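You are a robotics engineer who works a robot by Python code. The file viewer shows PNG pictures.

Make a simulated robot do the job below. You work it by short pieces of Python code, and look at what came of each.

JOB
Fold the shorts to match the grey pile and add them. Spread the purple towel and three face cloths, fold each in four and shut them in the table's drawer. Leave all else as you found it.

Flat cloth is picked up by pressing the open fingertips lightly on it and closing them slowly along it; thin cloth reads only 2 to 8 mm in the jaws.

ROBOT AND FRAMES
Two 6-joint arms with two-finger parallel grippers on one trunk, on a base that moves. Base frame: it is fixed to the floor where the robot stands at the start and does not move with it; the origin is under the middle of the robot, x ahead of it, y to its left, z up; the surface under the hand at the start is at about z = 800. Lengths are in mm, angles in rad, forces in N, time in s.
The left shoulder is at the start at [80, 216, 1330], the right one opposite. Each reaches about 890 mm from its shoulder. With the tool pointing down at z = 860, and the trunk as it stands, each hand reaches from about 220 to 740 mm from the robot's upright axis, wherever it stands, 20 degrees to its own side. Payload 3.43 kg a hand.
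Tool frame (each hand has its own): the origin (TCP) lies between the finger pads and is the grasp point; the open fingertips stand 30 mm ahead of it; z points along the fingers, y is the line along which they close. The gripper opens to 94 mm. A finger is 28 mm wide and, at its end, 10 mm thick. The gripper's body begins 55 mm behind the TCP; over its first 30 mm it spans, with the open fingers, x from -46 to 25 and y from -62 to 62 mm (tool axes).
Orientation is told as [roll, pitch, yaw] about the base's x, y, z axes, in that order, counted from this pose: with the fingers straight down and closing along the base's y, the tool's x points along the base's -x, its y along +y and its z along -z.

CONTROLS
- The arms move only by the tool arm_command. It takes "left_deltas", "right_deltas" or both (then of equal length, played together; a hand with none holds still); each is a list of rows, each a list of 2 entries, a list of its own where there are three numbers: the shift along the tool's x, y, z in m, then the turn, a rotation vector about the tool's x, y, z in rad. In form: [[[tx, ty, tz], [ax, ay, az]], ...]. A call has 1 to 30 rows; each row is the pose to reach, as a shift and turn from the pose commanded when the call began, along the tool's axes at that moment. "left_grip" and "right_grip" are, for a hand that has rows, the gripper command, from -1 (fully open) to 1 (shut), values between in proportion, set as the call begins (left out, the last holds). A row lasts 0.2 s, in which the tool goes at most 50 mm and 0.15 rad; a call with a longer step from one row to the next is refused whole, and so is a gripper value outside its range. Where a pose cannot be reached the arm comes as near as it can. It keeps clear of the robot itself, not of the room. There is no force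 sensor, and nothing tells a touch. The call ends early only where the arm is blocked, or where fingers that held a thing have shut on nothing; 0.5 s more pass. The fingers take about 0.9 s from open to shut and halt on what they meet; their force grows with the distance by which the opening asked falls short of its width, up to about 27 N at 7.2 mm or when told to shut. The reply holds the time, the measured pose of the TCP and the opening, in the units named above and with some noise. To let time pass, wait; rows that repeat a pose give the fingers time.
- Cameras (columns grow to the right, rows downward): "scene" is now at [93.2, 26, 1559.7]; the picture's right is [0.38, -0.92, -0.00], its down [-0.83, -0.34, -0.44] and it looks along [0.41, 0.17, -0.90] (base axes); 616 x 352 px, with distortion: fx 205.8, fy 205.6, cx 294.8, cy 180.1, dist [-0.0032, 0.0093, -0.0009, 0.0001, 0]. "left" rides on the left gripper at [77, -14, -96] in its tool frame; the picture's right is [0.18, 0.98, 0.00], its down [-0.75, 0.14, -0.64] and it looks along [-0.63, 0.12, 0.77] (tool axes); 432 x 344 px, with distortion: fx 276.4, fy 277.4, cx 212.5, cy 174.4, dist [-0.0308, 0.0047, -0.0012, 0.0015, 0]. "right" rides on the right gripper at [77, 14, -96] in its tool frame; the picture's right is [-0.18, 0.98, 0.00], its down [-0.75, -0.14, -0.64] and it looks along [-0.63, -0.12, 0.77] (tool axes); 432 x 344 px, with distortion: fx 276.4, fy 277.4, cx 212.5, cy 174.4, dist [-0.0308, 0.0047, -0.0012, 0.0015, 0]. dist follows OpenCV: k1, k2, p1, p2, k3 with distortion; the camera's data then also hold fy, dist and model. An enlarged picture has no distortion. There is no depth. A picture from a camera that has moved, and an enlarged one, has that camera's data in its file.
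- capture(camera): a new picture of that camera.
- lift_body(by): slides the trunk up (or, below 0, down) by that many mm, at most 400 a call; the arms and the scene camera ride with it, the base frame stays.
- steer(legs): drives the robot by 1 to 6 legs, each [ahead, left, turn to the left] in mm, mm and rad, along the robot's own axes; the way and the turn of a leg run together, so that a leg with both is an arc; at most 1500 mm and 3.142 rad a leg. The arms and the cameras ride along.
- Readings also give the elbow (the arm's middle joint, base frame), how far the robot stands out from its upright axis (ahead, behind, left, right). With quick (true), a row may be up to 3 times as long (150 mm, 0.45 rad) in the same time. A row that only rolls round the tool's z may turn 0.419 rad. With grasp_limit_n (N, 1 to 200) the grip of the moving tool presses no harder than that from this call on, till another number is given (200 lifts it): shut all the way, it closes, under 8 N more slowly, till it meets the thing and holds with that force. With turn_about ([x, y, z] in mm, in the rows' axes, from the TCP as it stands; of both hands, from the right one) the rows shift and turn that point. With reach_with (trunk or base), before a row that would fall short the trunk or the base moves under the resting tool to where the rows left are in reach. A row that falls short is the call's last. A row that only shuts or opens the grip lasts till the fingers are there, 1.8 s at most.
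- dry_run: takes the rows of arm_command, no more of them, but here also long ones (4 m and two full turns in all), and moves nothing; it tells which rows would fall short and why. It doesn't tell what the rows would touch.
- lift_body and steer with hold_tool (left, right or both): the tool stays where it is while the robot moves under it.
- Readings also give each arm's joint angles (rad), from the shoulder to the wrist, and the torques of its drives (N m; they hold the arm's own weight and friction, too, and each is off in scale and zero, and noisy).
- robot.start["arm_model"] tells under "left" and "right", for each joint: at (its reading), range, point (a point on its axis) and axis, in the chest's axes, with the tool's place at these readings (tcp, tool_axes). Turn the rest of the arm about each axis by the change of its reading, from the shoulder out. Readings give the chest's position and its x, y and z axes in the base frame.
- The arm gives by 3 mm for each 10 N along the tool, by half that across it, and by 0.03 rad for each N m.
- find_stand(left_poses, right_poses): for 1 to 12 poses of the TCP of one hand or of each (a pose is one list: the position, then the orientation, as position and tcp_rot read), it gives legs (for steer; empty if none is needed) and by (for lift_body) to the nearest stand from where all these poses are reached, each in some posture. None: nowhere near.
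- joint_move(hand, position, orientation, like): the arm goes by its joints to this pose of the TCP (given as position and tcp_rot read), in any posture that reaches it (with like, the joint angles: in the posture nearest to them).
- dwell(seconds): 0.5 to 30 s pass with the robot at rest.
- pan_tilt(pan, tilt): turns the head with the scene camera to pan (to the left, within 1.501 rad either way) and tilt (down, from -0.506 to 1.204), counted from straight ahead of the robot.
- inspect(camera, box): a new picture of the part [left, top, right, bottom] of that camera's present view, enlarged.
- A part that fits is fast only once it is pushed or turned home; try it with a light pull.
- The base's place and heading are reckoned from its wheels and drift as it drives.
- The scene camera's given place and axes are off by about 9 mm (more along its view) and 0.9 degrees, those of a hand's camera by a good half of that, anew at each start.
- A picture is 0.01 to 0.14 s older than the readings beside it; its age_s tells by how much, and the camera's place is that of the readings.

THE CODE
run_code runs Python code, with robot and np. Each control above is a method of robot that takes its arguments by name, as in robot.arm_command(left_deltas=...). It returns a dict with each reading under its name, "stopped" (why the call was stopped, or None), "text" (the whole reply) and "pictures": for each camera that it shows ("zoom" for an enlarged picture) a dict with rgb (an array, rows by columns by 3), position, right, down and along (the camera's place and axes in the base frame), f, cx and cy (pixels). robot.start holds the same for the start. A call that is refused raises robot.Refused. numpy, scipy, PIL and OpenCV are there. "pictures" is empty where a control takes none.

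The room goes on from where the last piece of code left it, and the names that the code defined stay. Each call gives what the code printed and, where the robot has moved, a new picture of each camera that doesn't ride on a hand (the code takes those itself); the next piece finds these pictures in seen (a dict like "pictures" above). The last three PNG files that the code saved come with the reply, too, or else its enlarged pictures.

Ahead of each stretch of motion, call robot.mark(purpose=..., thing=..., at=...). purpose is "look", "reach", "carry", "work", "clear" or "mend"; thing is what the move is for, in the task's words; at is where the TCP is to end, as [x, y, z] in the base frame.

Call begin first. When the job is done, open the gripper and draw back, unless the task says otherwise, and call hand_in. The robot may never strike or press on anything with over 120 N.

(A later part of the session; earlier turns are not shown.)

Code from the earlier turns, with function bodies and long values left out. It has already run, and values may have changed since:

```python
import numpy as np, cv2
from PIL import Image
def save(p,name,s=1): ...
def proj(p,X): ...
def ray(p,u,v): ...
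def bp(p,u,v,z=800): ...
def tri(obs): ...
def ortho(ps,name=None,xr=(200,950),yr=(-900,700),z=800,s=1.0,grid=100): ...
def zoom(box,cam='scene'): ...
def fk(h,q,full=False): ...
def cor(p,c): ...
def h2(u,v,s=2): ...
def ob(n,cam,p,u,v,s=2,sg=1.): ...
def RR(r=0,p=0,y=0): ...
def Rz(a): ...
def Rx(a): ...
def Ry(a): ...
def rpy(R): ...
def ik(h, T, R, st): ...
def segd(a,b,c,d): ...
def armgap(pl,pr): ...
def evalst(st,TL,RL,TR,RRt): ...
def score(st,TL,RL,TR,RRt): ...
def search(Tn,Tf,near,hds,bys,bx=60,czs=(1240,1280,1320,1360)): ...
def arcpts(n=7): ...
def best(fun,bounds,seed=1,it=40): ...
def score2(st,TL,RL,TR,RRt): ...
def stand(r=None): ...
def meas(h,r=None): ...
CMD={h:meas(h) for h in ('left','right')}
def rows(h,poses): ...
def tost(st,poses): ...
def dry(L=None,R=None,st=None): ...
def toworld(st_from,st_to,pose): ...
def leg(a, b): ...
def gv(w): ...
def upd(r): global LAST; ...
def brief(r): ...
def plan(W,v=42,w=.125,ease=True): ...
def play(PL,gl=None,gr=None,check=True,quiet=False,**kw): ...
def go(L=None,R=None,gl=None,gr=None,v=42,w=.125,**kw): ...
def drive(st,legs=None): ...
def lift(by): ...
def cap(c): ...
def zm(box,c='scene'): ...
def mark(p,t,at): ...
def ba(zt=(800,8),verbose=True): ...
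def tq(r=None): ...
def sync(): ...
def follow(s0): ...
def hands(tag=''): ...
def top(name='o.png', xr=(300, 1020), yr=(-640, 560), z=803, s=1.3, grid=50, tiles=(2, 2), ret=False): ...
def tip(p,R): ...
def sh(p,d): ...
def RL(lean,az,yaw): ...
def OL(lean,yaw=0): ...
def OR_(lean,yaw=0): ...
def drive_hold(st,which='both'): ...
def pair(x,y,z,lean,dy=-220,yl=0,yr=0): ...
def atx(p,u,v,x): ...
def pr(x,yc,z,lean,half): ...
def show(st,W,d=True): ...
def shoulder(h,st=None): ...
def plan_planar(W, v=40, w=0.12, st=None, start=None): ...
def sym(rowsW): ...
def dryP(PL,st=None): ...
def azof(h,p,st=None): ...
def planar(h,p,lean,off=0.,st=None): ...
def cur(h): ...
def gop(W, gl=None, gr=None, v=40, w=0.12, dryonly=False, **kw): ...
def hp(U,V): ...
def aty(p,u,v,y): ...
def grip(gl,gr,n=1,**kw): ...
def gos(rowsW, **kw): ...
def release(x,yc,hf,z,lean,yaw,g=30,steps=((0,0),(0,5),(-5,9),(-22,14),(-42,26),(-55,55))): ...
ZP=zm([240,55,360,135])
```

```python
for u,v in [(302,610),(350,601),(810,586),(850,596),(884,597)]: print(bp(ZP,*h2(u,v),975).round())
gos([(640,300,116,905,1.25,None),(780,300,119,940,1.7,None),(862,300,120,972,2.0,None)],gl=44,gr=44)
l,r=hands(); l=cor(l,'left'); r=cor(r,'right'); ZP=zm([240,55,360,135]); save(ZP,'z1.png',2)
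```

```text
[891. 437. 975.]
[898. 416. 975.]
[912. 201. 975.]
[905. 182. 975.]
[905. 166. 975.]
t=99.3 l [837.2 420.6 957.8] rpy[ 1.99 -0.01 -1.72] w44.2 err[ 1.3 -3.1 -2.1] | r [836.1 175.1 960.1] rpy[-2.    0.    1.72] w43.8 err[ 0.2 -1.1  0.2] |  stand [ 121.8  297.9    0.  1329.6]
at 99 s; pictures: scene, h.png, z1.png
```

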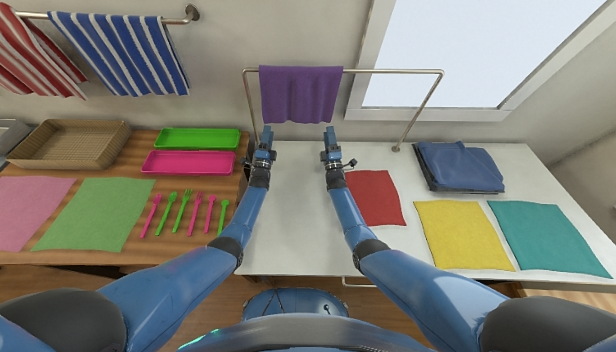

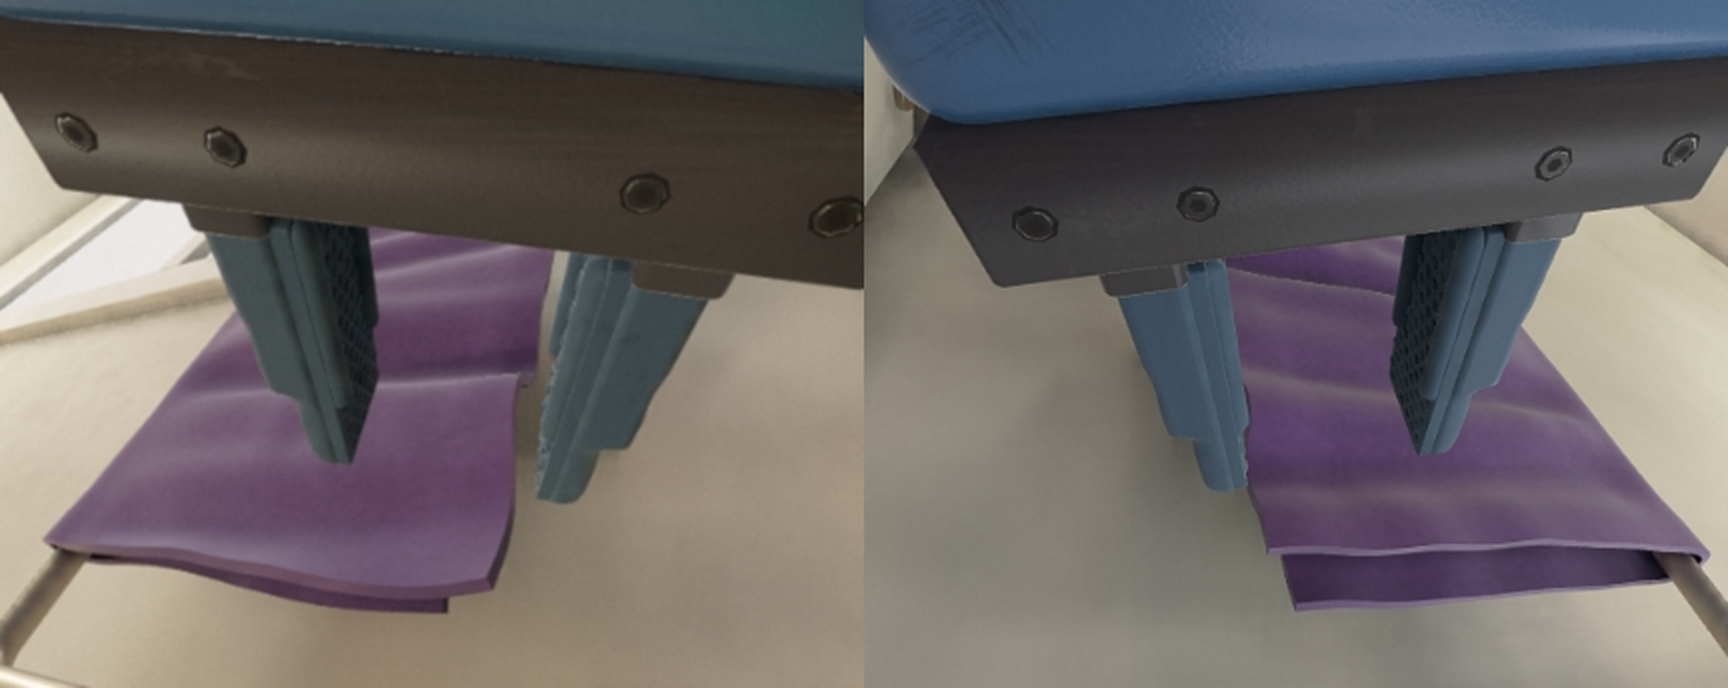

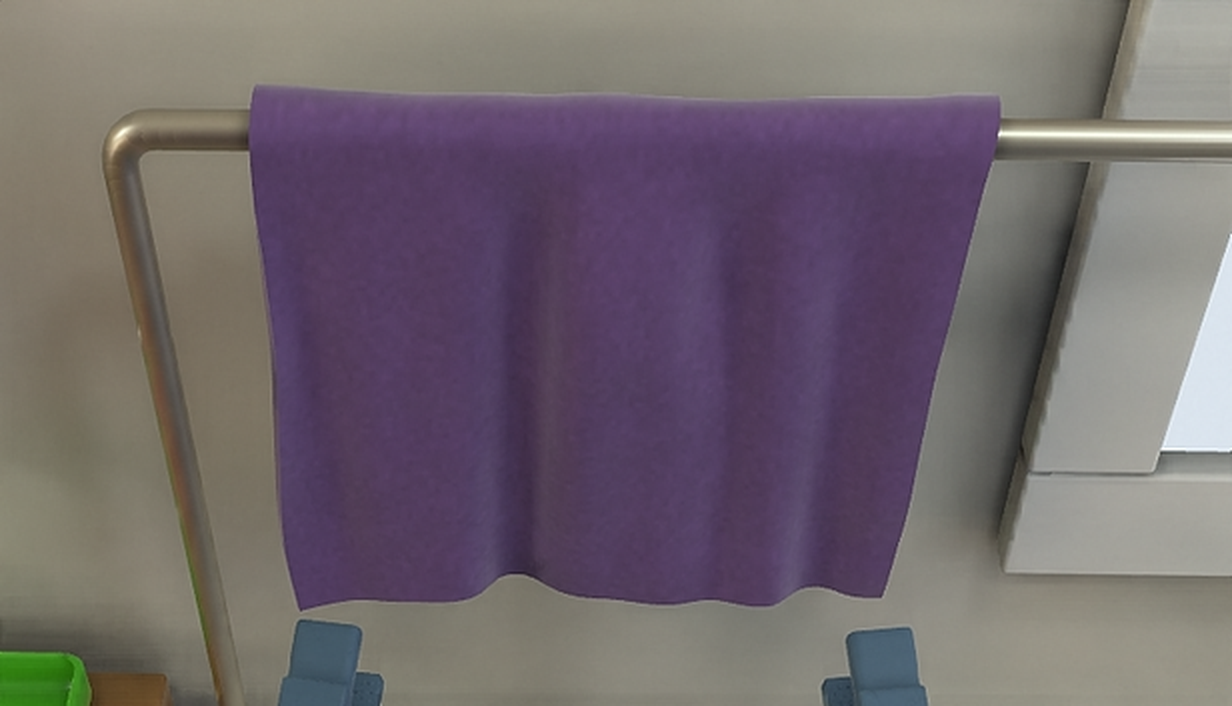

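```python
print('FL',tri([(l,*hp(489,580)),(ZP,*h2(300,610))])); print('FR',tri([(r,*hp(1267,548)),(ZP,*h2(882,597))]))
print('BL',aty(l,*hp(447,605),437),'BR',aty(r,*hp(1296,604),163))
```

```text
FL (array([899.292101  , 438.17286793, 966.61017861]), [array([ 1.4, -2.5]), array([1.3, 0.8])])
FR (array([907.02472334, 167.63585434, 971.75469561]), [array([-1.6, -2.8]), array([-1.7,  1. ])])
BL [915.53089537 437.         984.493915  ] BR [930.69548194 163.         988.68063467]
at 99 s; pictures: none, as the robot has not moved
```

```python
mark('reach','purple towel',[879,424,981])
gop({'left':[(896,422,976,2.0,None),(905,422,995,2.0,None)],'right':[(899,185,979,2.0,None),(909,185,997,2.0,None)]},v=16)
l,r=hands(); save(zm([250,100,350,150]),'z1.png',2)
```

```text
t=101.2 l [880.3 421.8 980.8] rpy[ 2.  -0.  -1.7] w44.4 err[ 1.4 -3.6 -2.1] | r [882.1 179.6 984.7] rpy[-2.    0.    1.72] w43.8 err[-0.8 -1.6 -0.2] |  stand [ 121.6  297.8    0.  1329.7]
at 102 s; pictures: scene, h.png, z1.png
```

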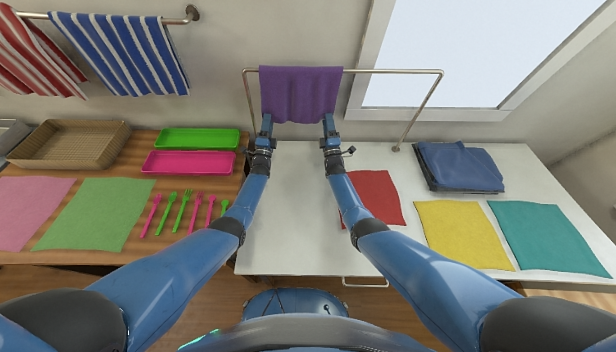

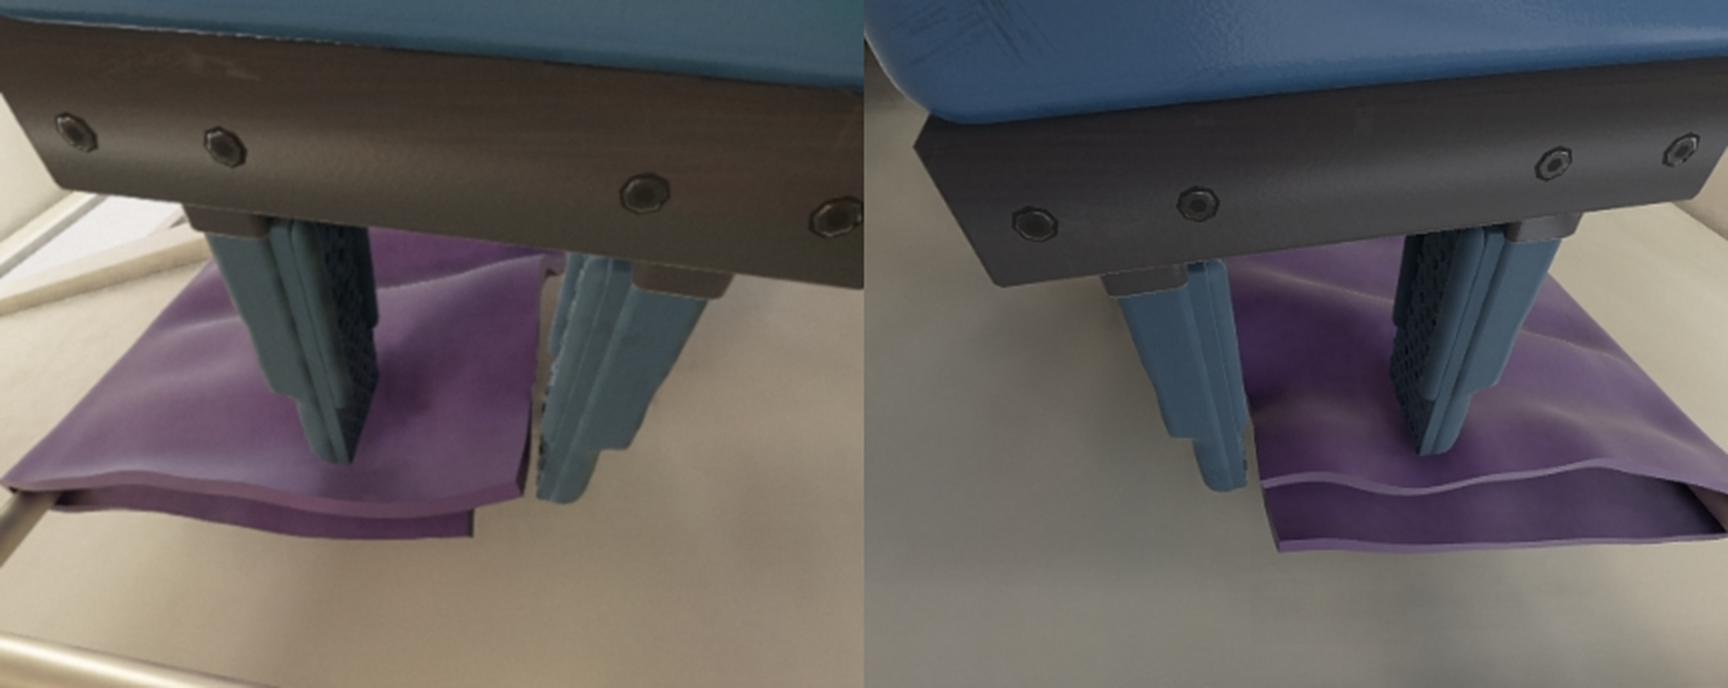

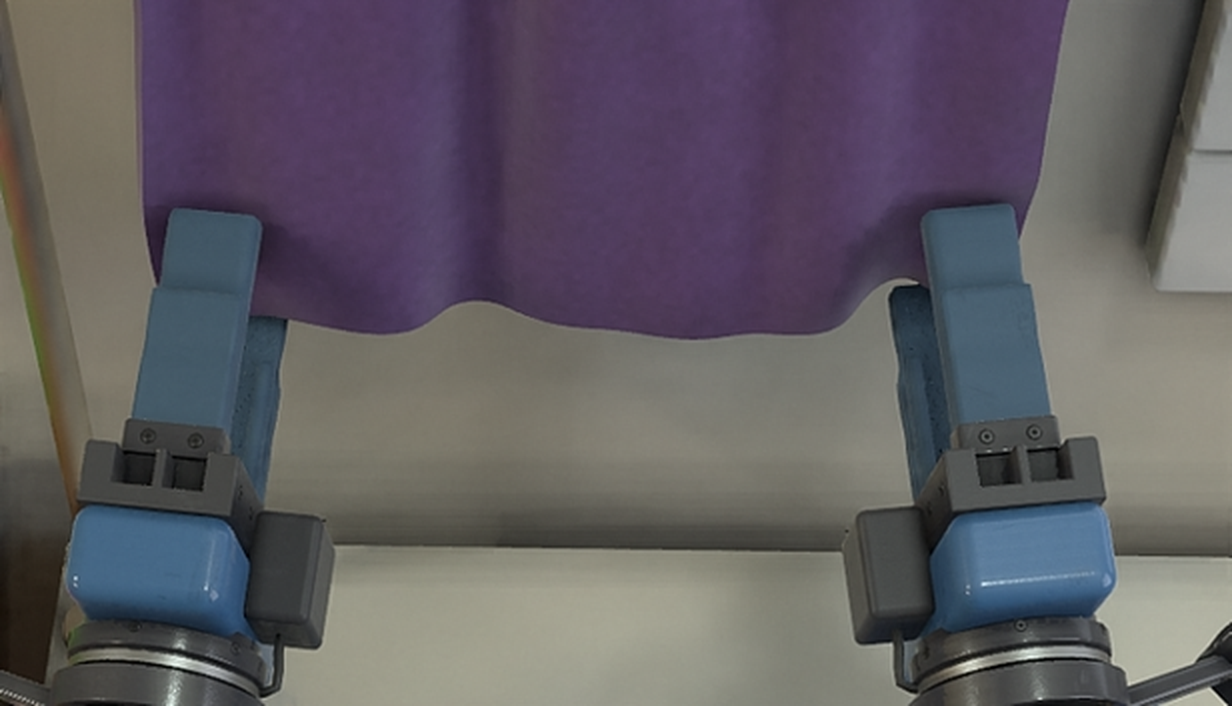

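```python
l1,r1=cor(l,'left'),cor(r,'right')
for h,p,cs,zs in (('left',l1,[(519,487),(522,440),(530,390)],(964,967,970)),('right',r1,[(1262,487),(1258,450),(1252,410)],(969,972,975))):
    T,A=meas(h); tp=T+29*A[:,2]
    for z in zs: print(h,z,[(A.T@(bp(p,*hp(*c),z)-tp)).round().tolist() for c in cs])
```

```text
left 964 [[27.0, -17.0, -31.0], [18.0, -17.0, -33.0], [6.0, -17.0, -31.0]]
left 967 [[23.0, -18.0, -23.0], [13.0, -17.0, -24.0], [0.0, -18.0, -23.0]]
left 970 [[19.0, -18.0, -14.0], [8.0, -18.0, -16.0], [-6.0, -19.0, -14.0]]
right 969 [[28.0, 18.0, -26.0], [20.0, 18.0, -27.0], [10.0, 18.0, -27.0]]
right 972 [[24.0, 18.0, -19.0], [16.0, 18.0, -20.0], [6.0, 18.0, -20.0]]
right 975 [[21.0, 18.0, -12.0], [12.0, 18.0, -13.0], [1.0, 18.0, -13.0]]
at 102 s; pictures: none, as the robot has not moved
```

```python
mark('work','purple towel',CMD['left'][0])
play({'left':[CMD['left']]*5,'right':[sh(CMD['right'],(4,0,1))]*5},0,0,check=False); hands();
```

```text
t=103.6 l [880.1 421.7 980. ] rpy[ 2.  -0.  -1.7] w10.8 err[ 1.2 -3.7 -2.9] | r [886.  179.6 985.9] rpy[-2.    0.    1.72] w6.2 err[-0.9 -1.6 -0. ] |  stand [ 121.7  297.8    0.  1329.7]
at 104 s; pictures: scene, h.png
```

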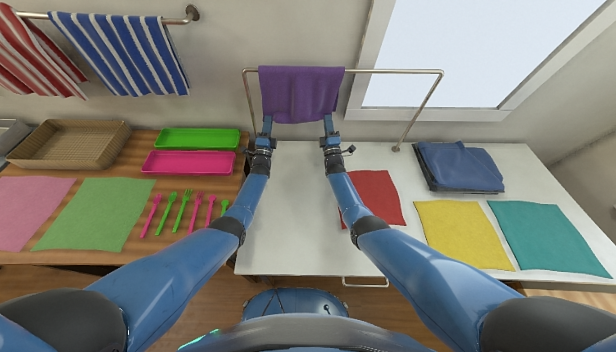

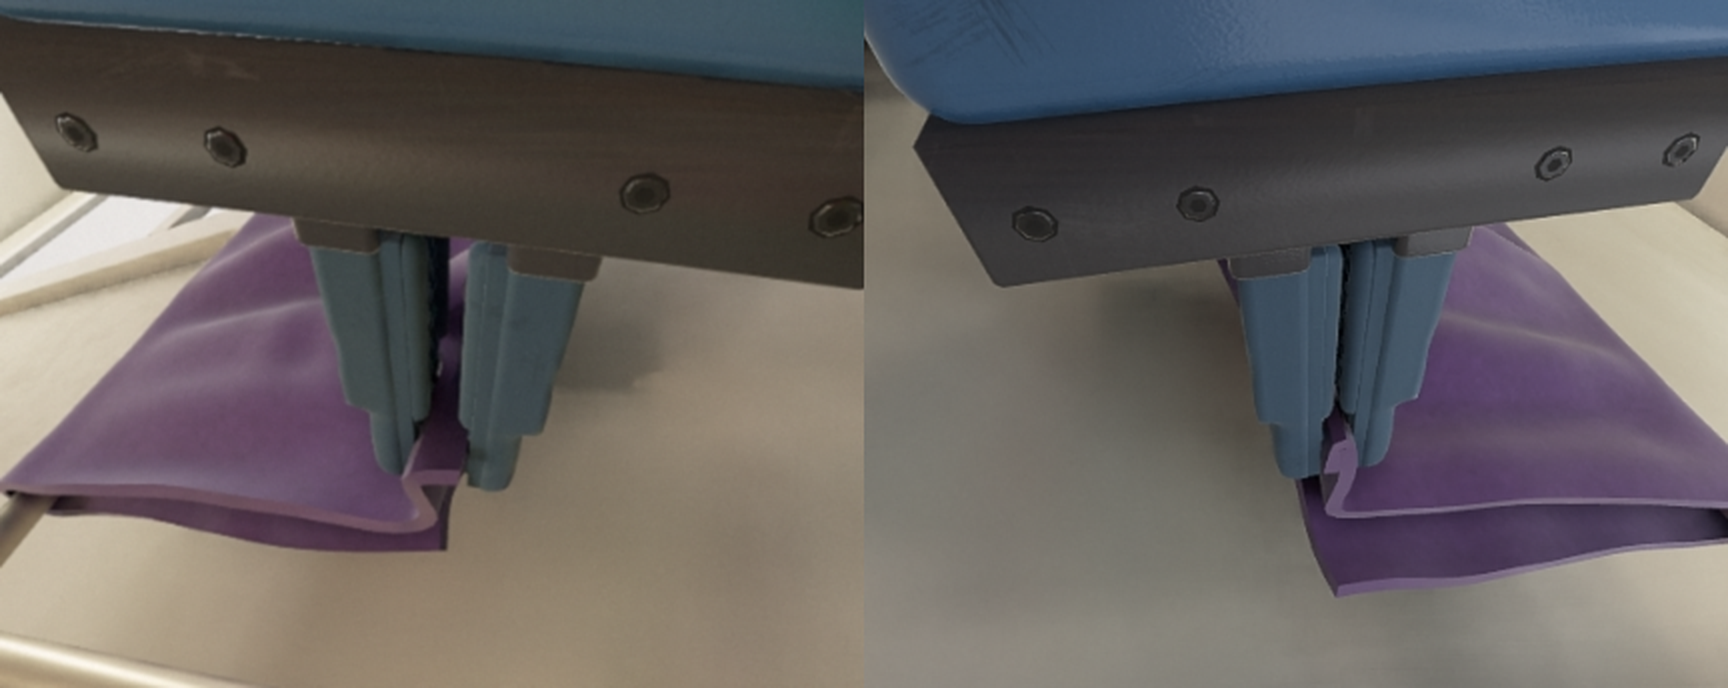

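```python
mark('carry','purple towel',[800,440,1260])
gos([(835,303,120,1080,1.98,None),(760,305,122,1260,1.95,None),(672,310,123,1475,1.95,None),(720,314,123,1380,1.75,None),(830,316,124,1262,1.5,None)],v=40)
hands(); Zh=zm([220,20,380,200]); save(Zh,'z1.png',2)
```

```text
t=110.1 l [ 804.5  441.7 1261.9] rpy[ 1.5  -0.   -1.69] w11.1 err[ 3.2 -1.7 -2.2] | r [ 801.4  185.1 1264.2] rpy[-1.5  -0.    1.74] w6.0 err[-0.1 -1.9  0.1] |  stand [ 121.8  297.8    0.  1329.7]
at 111 s; pictures: scene, h.png, z1.png
```

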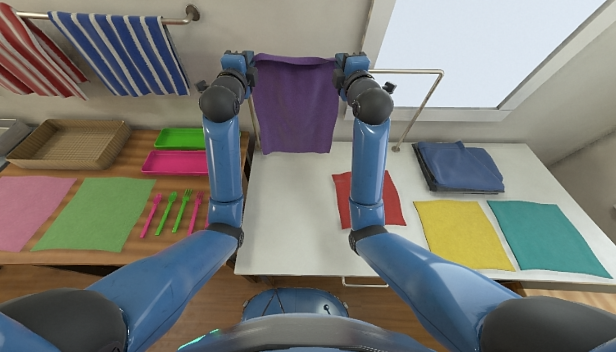

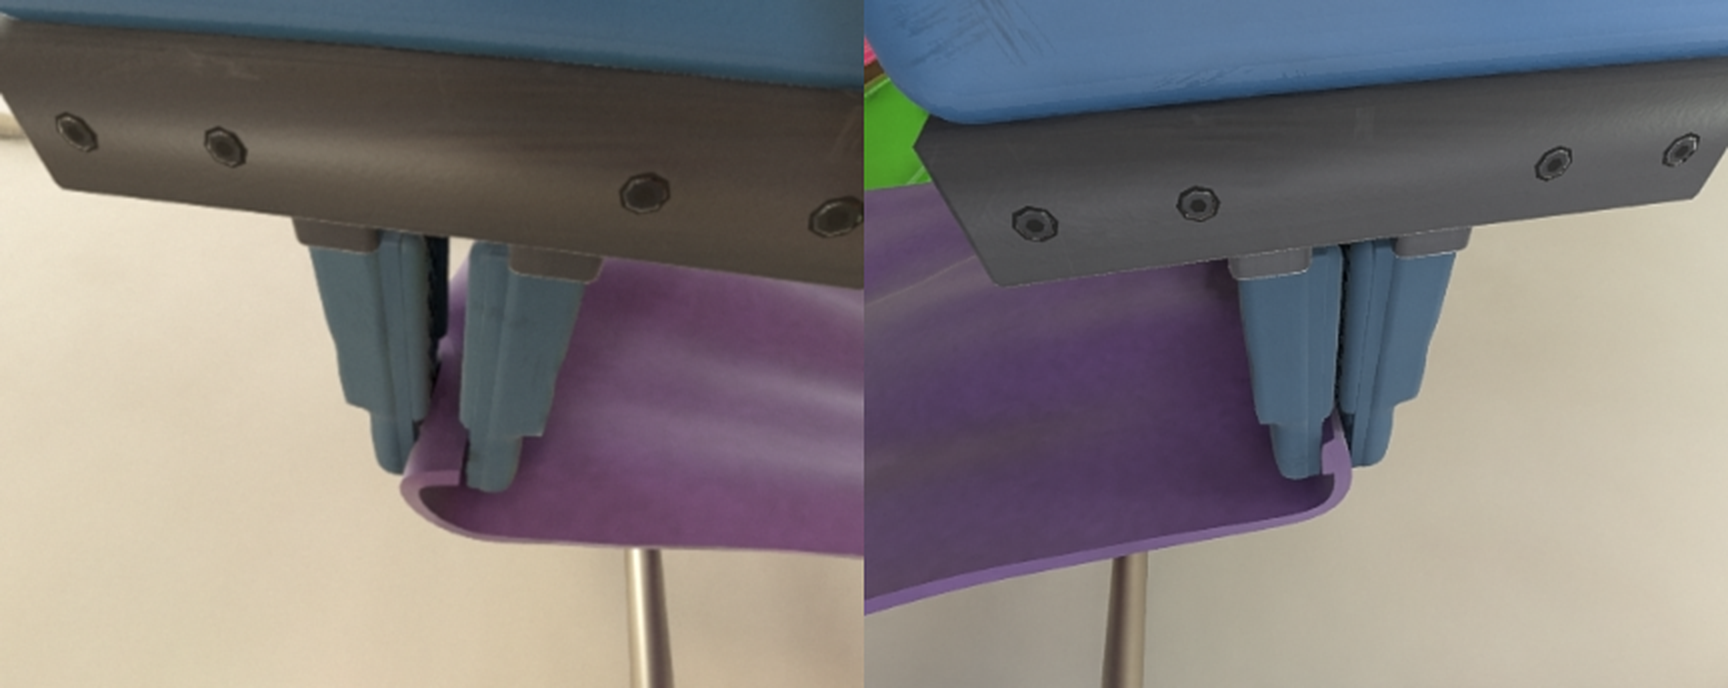

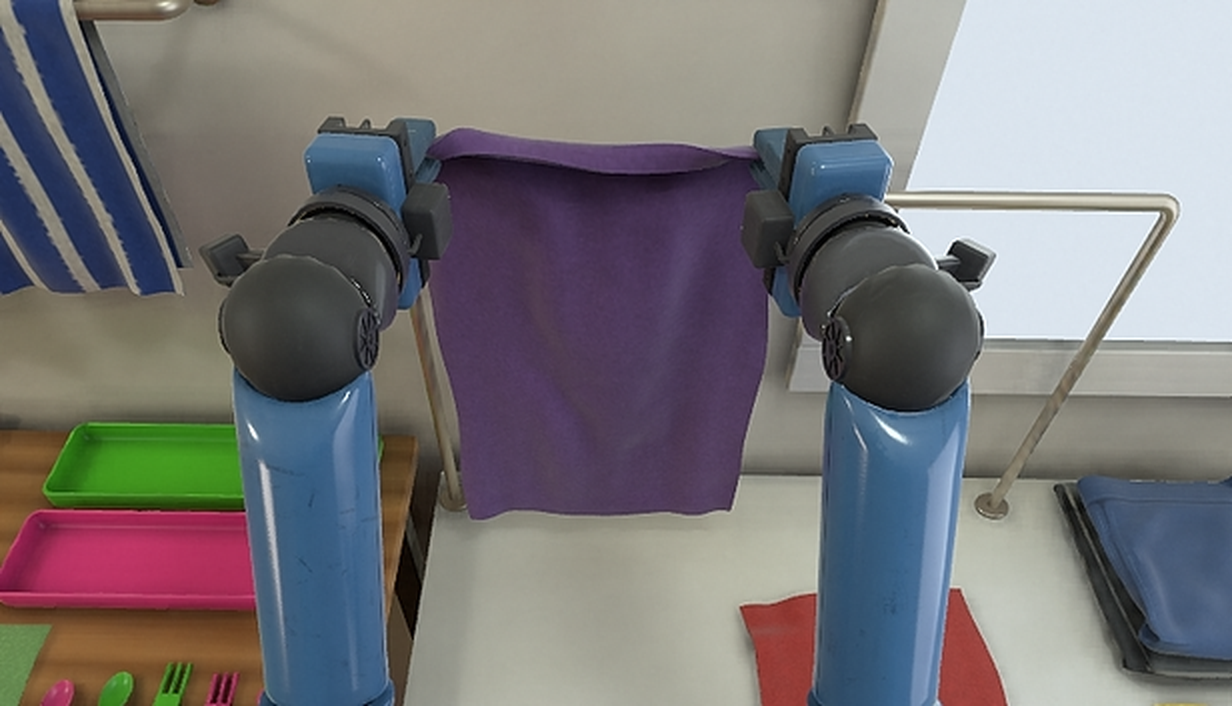

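```python
print(atx(Zh,*h2(600,513),840))
sync()
Wp=[(862,316,124,1238,1.45,None),(850,316,125,1208,1.42,None),(660,316,126,1012,1.1,None),(510,316,127,858,.8,.12),(458,316,127,824,.7,.1)]
gos(Wp,dryonly=True)
print(dry([tip([405,443,880],OL(.7,-.1))],[tip([405,189,880],OR_(.7,.1))]))
```

```text
[840.         306.6316406  870.29281107]
17 every row is in reach
left hand would fall short: row 1 (row 1: joint 3 at its end (1 is at the shoulder); short by 282.0 mm and 0.419 rad; another posture of the arm reaches the last pose; with reach_with the robot looks for a place from which the rows are in reach)
right hand would fall short: row 1 (row 1: joint 3 at its end (1 is at the shoulder); short by 260.0 mm and 0.384 rad; another posture of the arm reaches the last pose; with reach_with the robot looks for a place from which the rows are in reach)
at 114 s; pictures: scene
```

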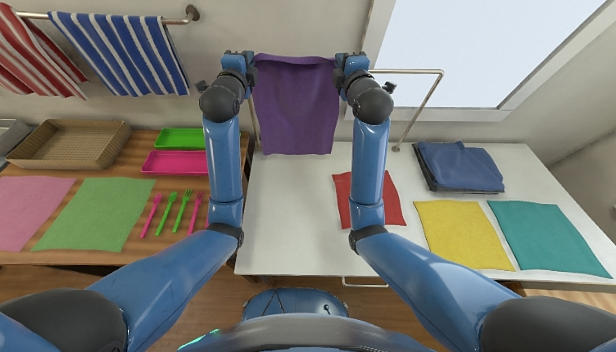

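```python
mark('carry','purple towel',[450,444,846])
gos([(864,316,124,1228,1.45,None),(850,316,125,1195,1.42,None),(665,316,126,1005,1.1,None),(520,316,127,860,.8,.12),(468,316,127,824,.7,.1)],v=32)
hands(); top(xr=(350,1000),yr=(-200,600),z=804,s=1.4,tiles=(1,2))
```

```text
t=119.0 l [447.7 445.8 847.3] rpy[ 0.7   0.   -1.67] w11.1 err[-1.7  0.9  1.1] | r [447.6 185.1 846.3] rpy[-0.7   0.    1.68] w4.6 err[-1.8 -2.   0.1] |  stand [ 121.3  298.     0.  1329.7]
at 119 s; pictures: scene, h.png, o.png
```

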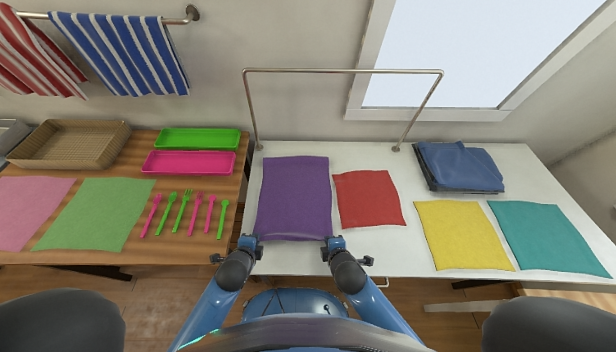

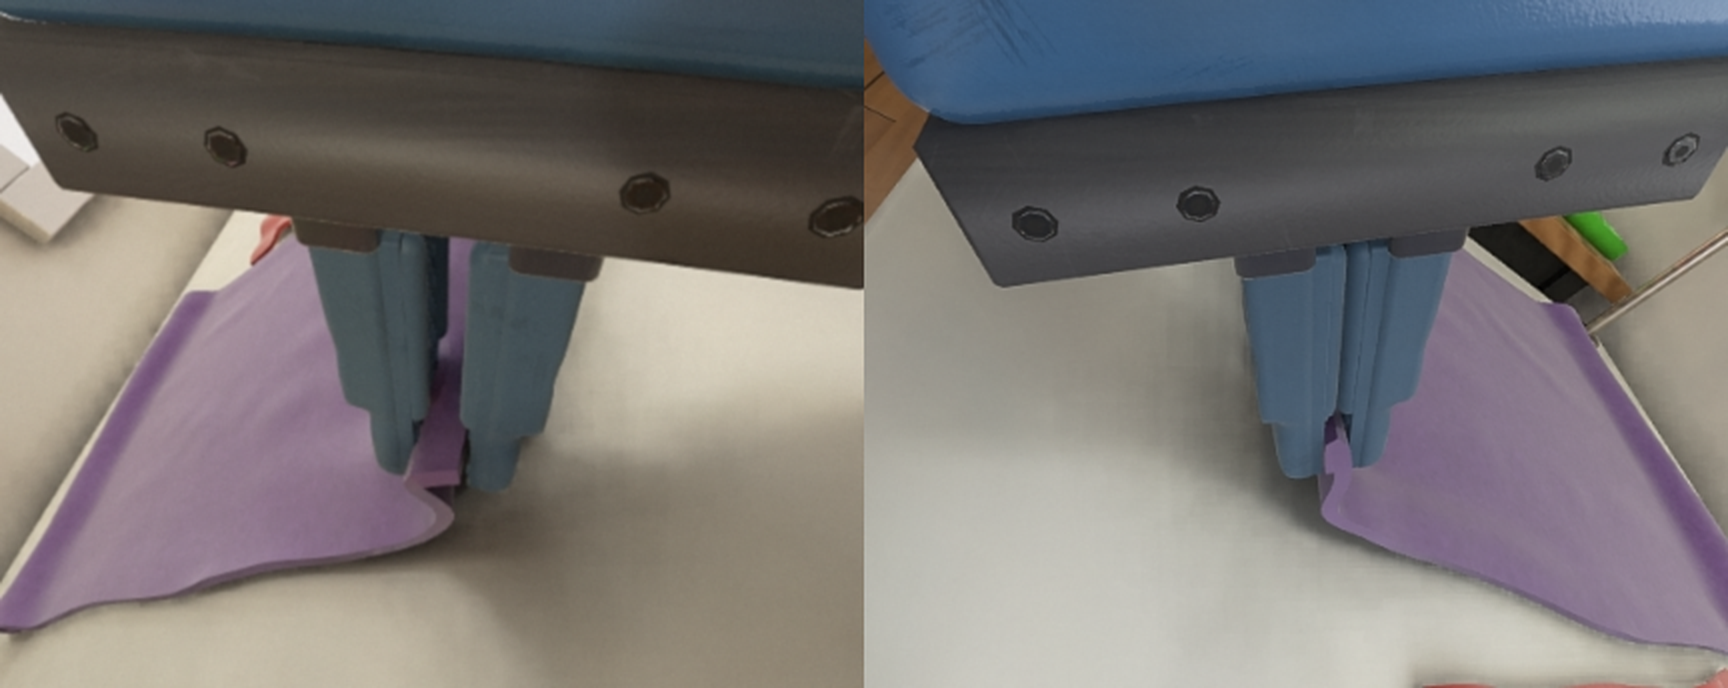

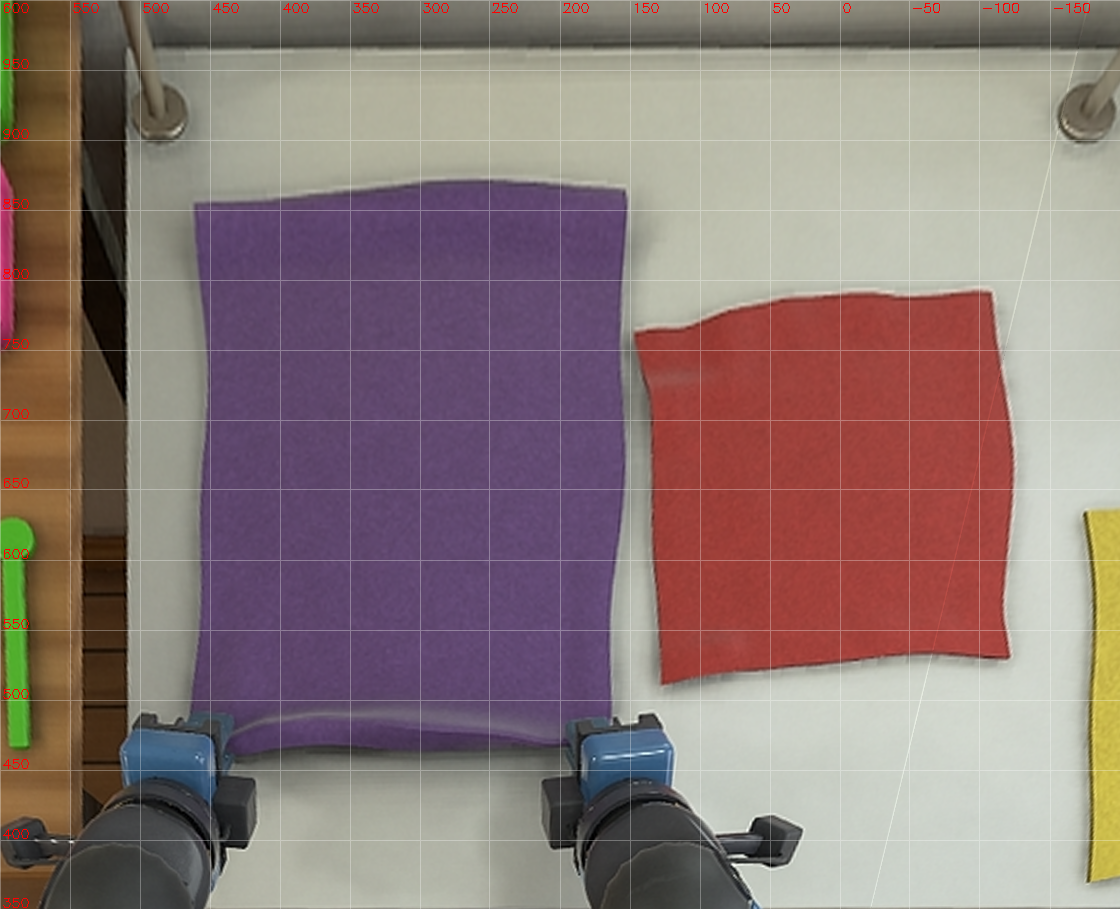

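```python
mark('clear','purple towel',[410,444,890])
release(468,316,127,824,.7,.1,steps=((-6,1),(-12,3),(-16,7),(-30,12),(-46,24),(-52,50)))
top(xr=(350,1000),yr=(-200,600),z=804,s=1.4,tiles=(1,2))
save(zm([255,145,345,185]),'z1.png',2); hands();
```

```text
t=120.7 l [396.1 446.1 897.8] rpy[ 0.7   0.   -1.67] w30.1 err[-1.3  1.2  1.6] | r [395.7 185.1 896.6] rpy[-0.7   0.    1.67] w29.5 err[-1.7 -2.   0.4] |  stand [ 121.5  297.9    0.  1329.6]
at 121 s; pictures: scene, o.png, z1.png, h.png
```

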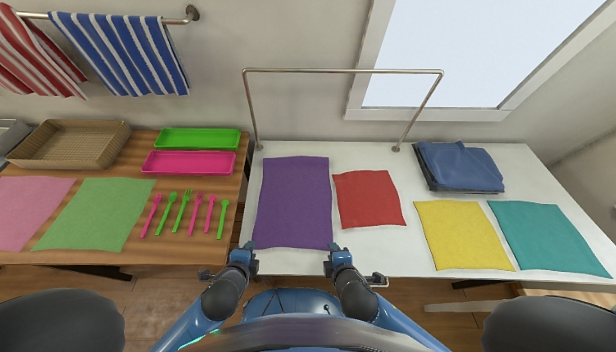

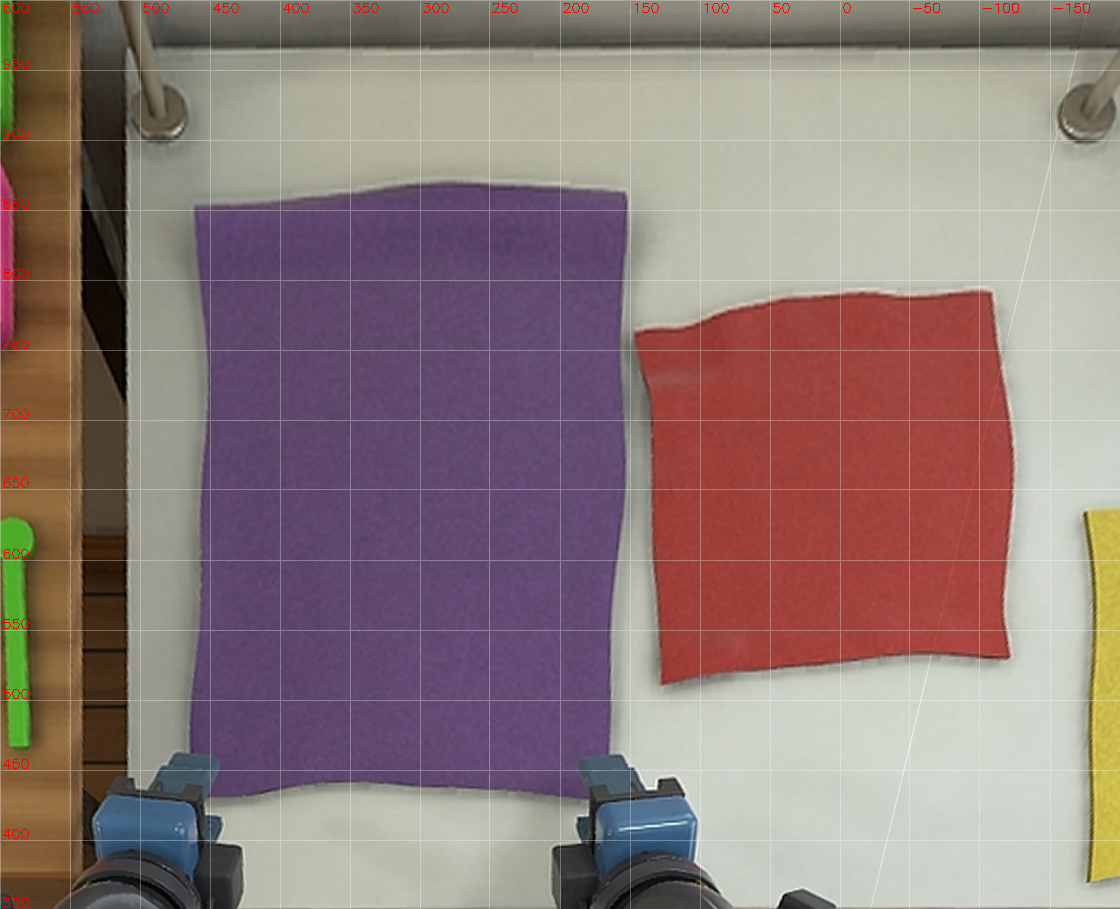

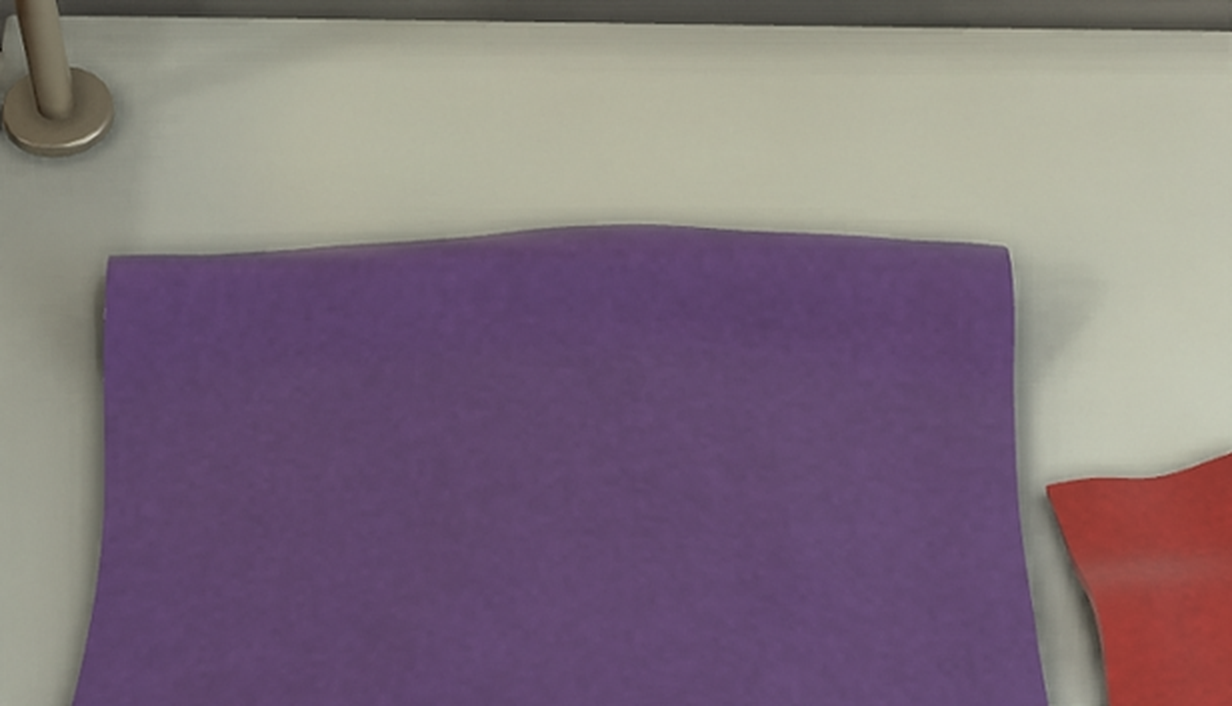

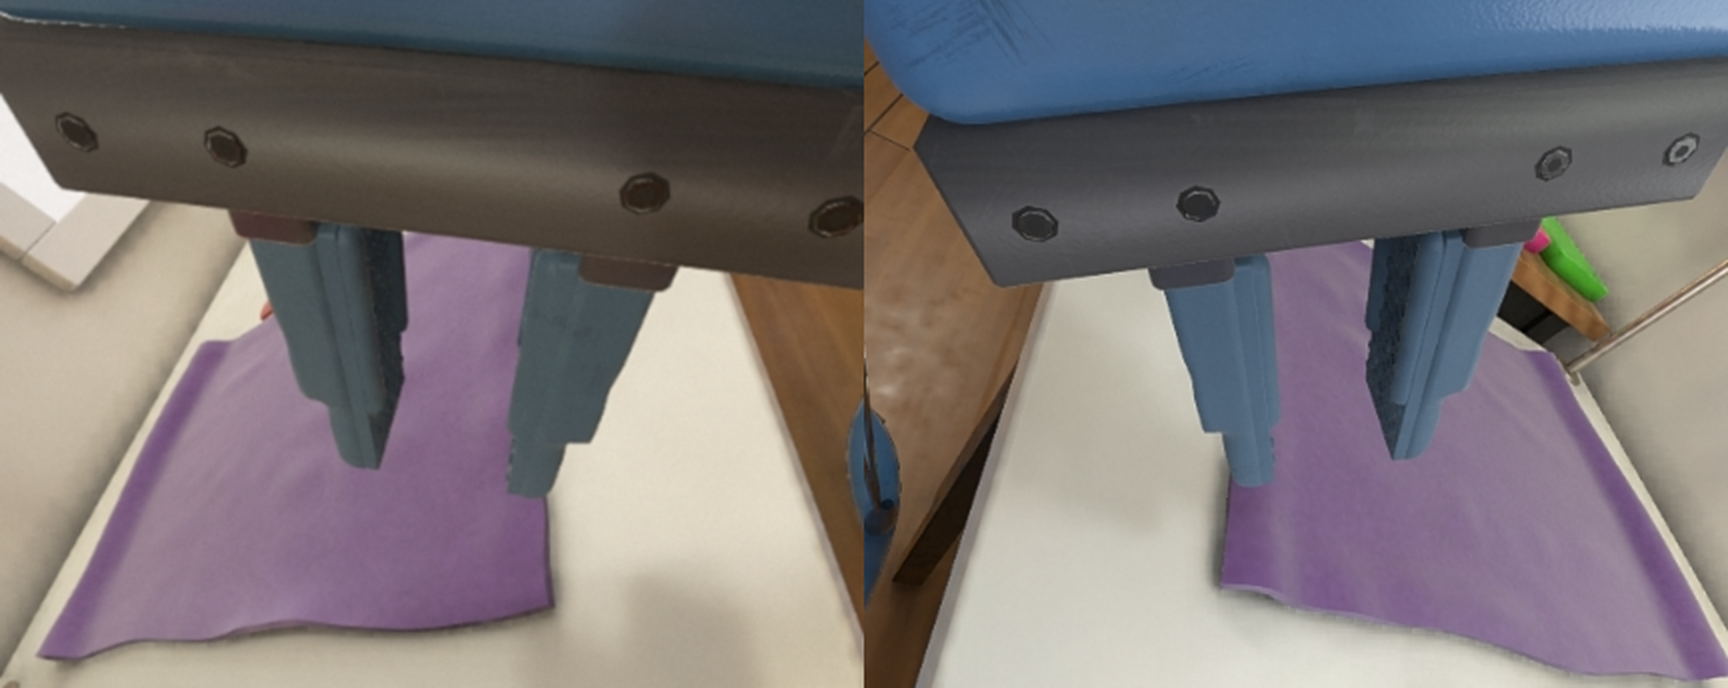

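```python
Zl=zm([362,0,432,50],'left'); Zr=zm([0,0,70,50],'right')
im=np.hstack([np.array(Zl['rgb'])[::-1,::-1],np.array(Zr['rgb'])[::-1,::-1]]).astype(np.uint8); Image.fromarray(im).resize((im.shape[1]*2,im.shape[0]*2),Image.LANCZOS).save('h.png')
```

```text
at 121 s; pictures: h.png
```

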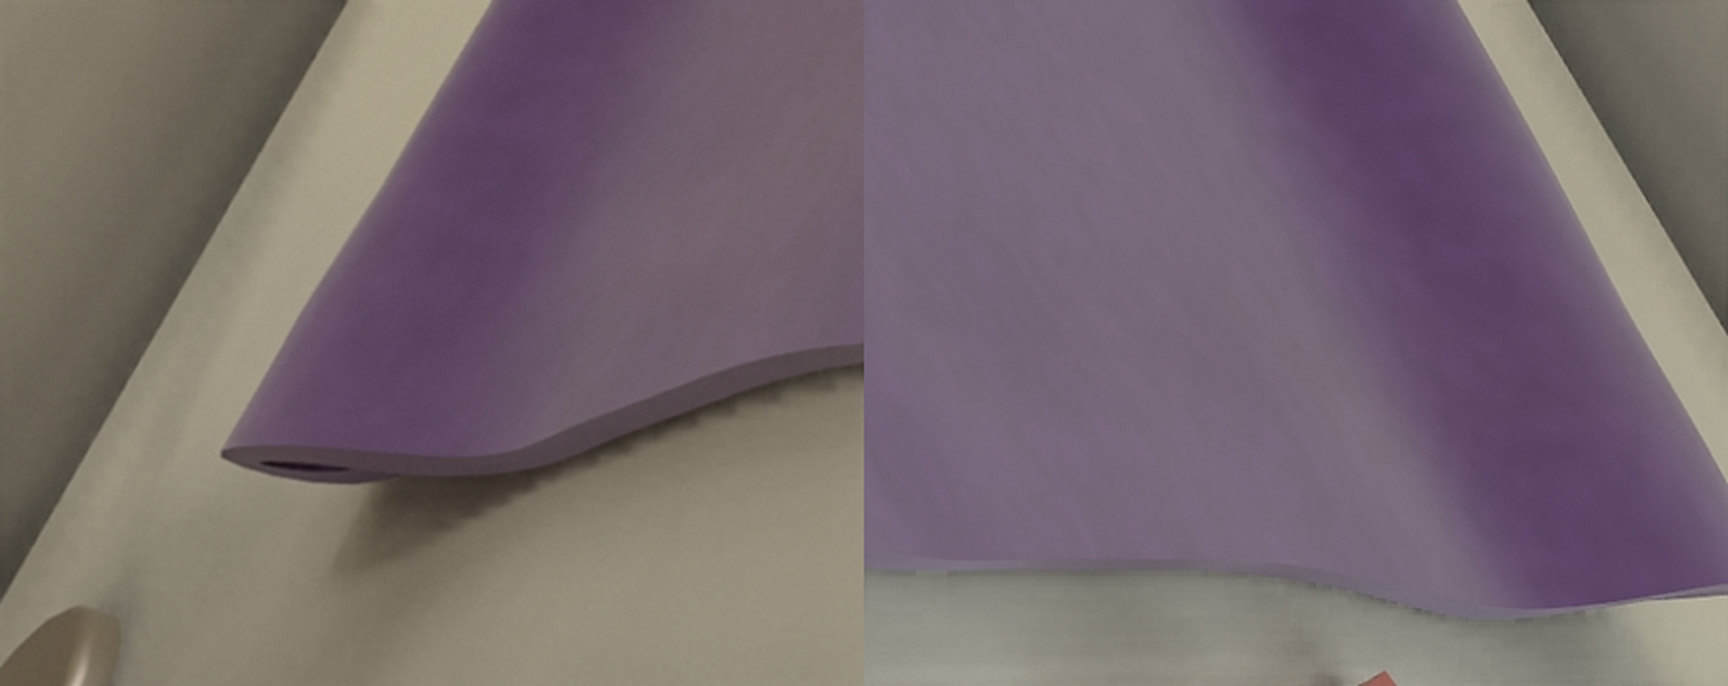

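```python
sync()
mark('mend','purple towel',[450,440,838])
go([tip([455,440,848],OL(.7,-.05)),tip([469,438,816.5],OL(.7,0))],[tip([455,192,848],OR_(.7,.05)),tip([469,194,816.5],OR_(.7,0))],v=18); tq()
hands();
```

```text
t=122.3 l [450.1 437.5 841.4] rpy[ 0.7   0.   -1.58] w29.3 err[-0.2 -0.5  2.7] | r [450.2 194.2 841.7] rpy[-0.71  0.    1.58] w28.6 err[-0.1  0.2  3. ] |  stand [ 119.5  297.9    0.  1330. ] 
tq L [0.2, -1.88, -0.28, 4.6, 0.32, -0.12, -0.02] R [-0.41, -0.6, 0.37, 5.12, 0.21, 0.0, -0.05]
at 122 s; pictures: scene, h.png
```

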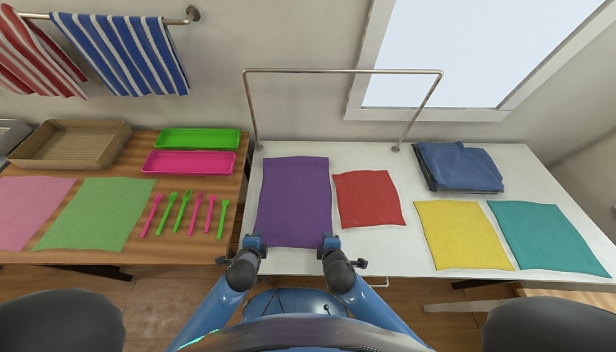

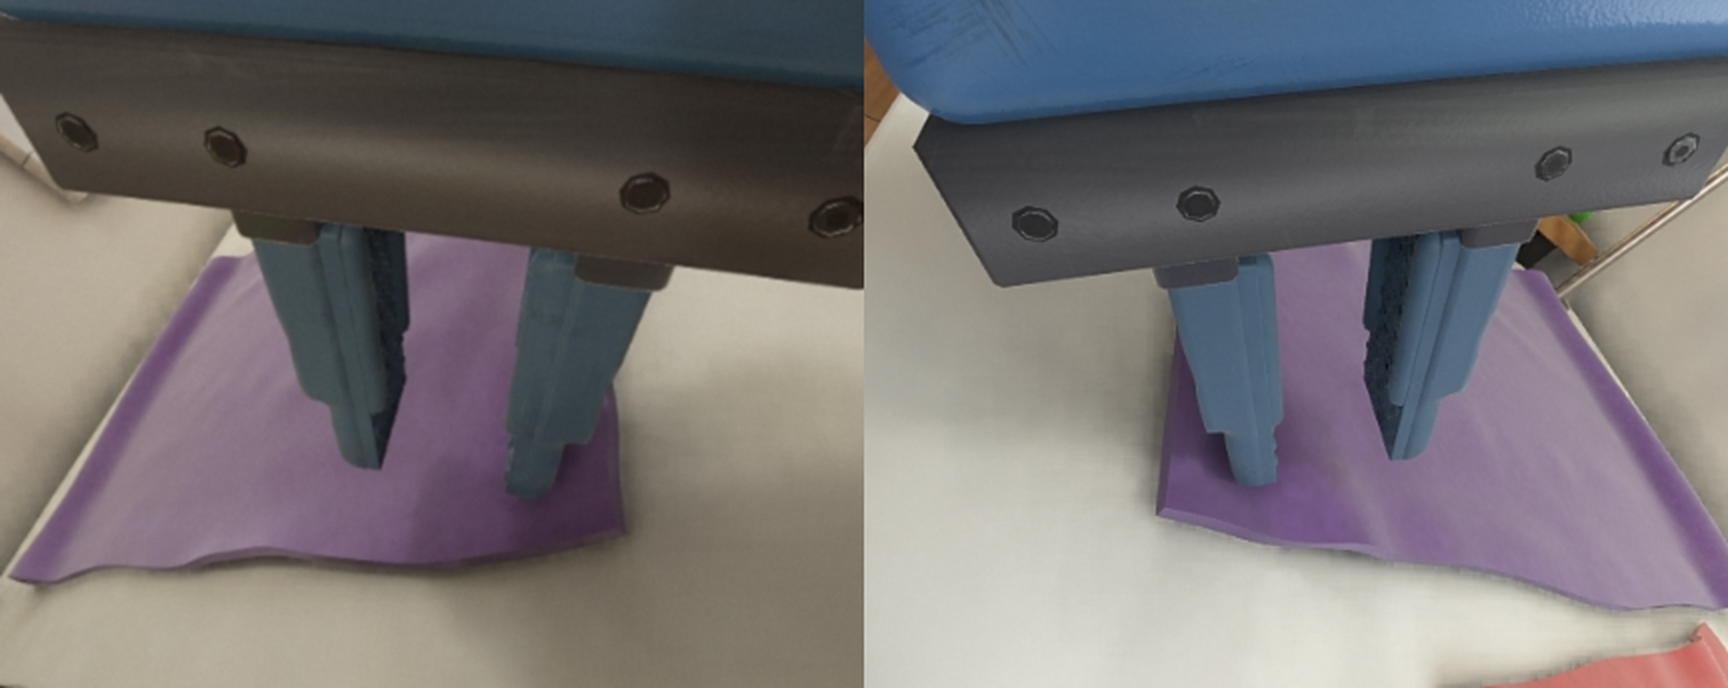

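```python
mark('mend','purple towel',[368,438,841])
drive(None,legs=[[-82,0,0]])
top(xr=(300,1000),yr=(-200,600),z=804,s=1.4,tiles=(1,2)); hands();
```

```text
t=123.9 l [368.5 436.3 841.5] rpy[ 0.7   0.   -1.58] w29.3 err[-0.4 -0.7  3.1] | r [368.2 193.7 841.8] rpy[-0.71  0.    1.58] w28.7 err[-0.4  0.7  3.4] |  stand [ 3.7900e+01  2.9740e+02 -1.0000e-03  1.3297e+03]
at 124 s; pictures: scene, o.png, h.png
```

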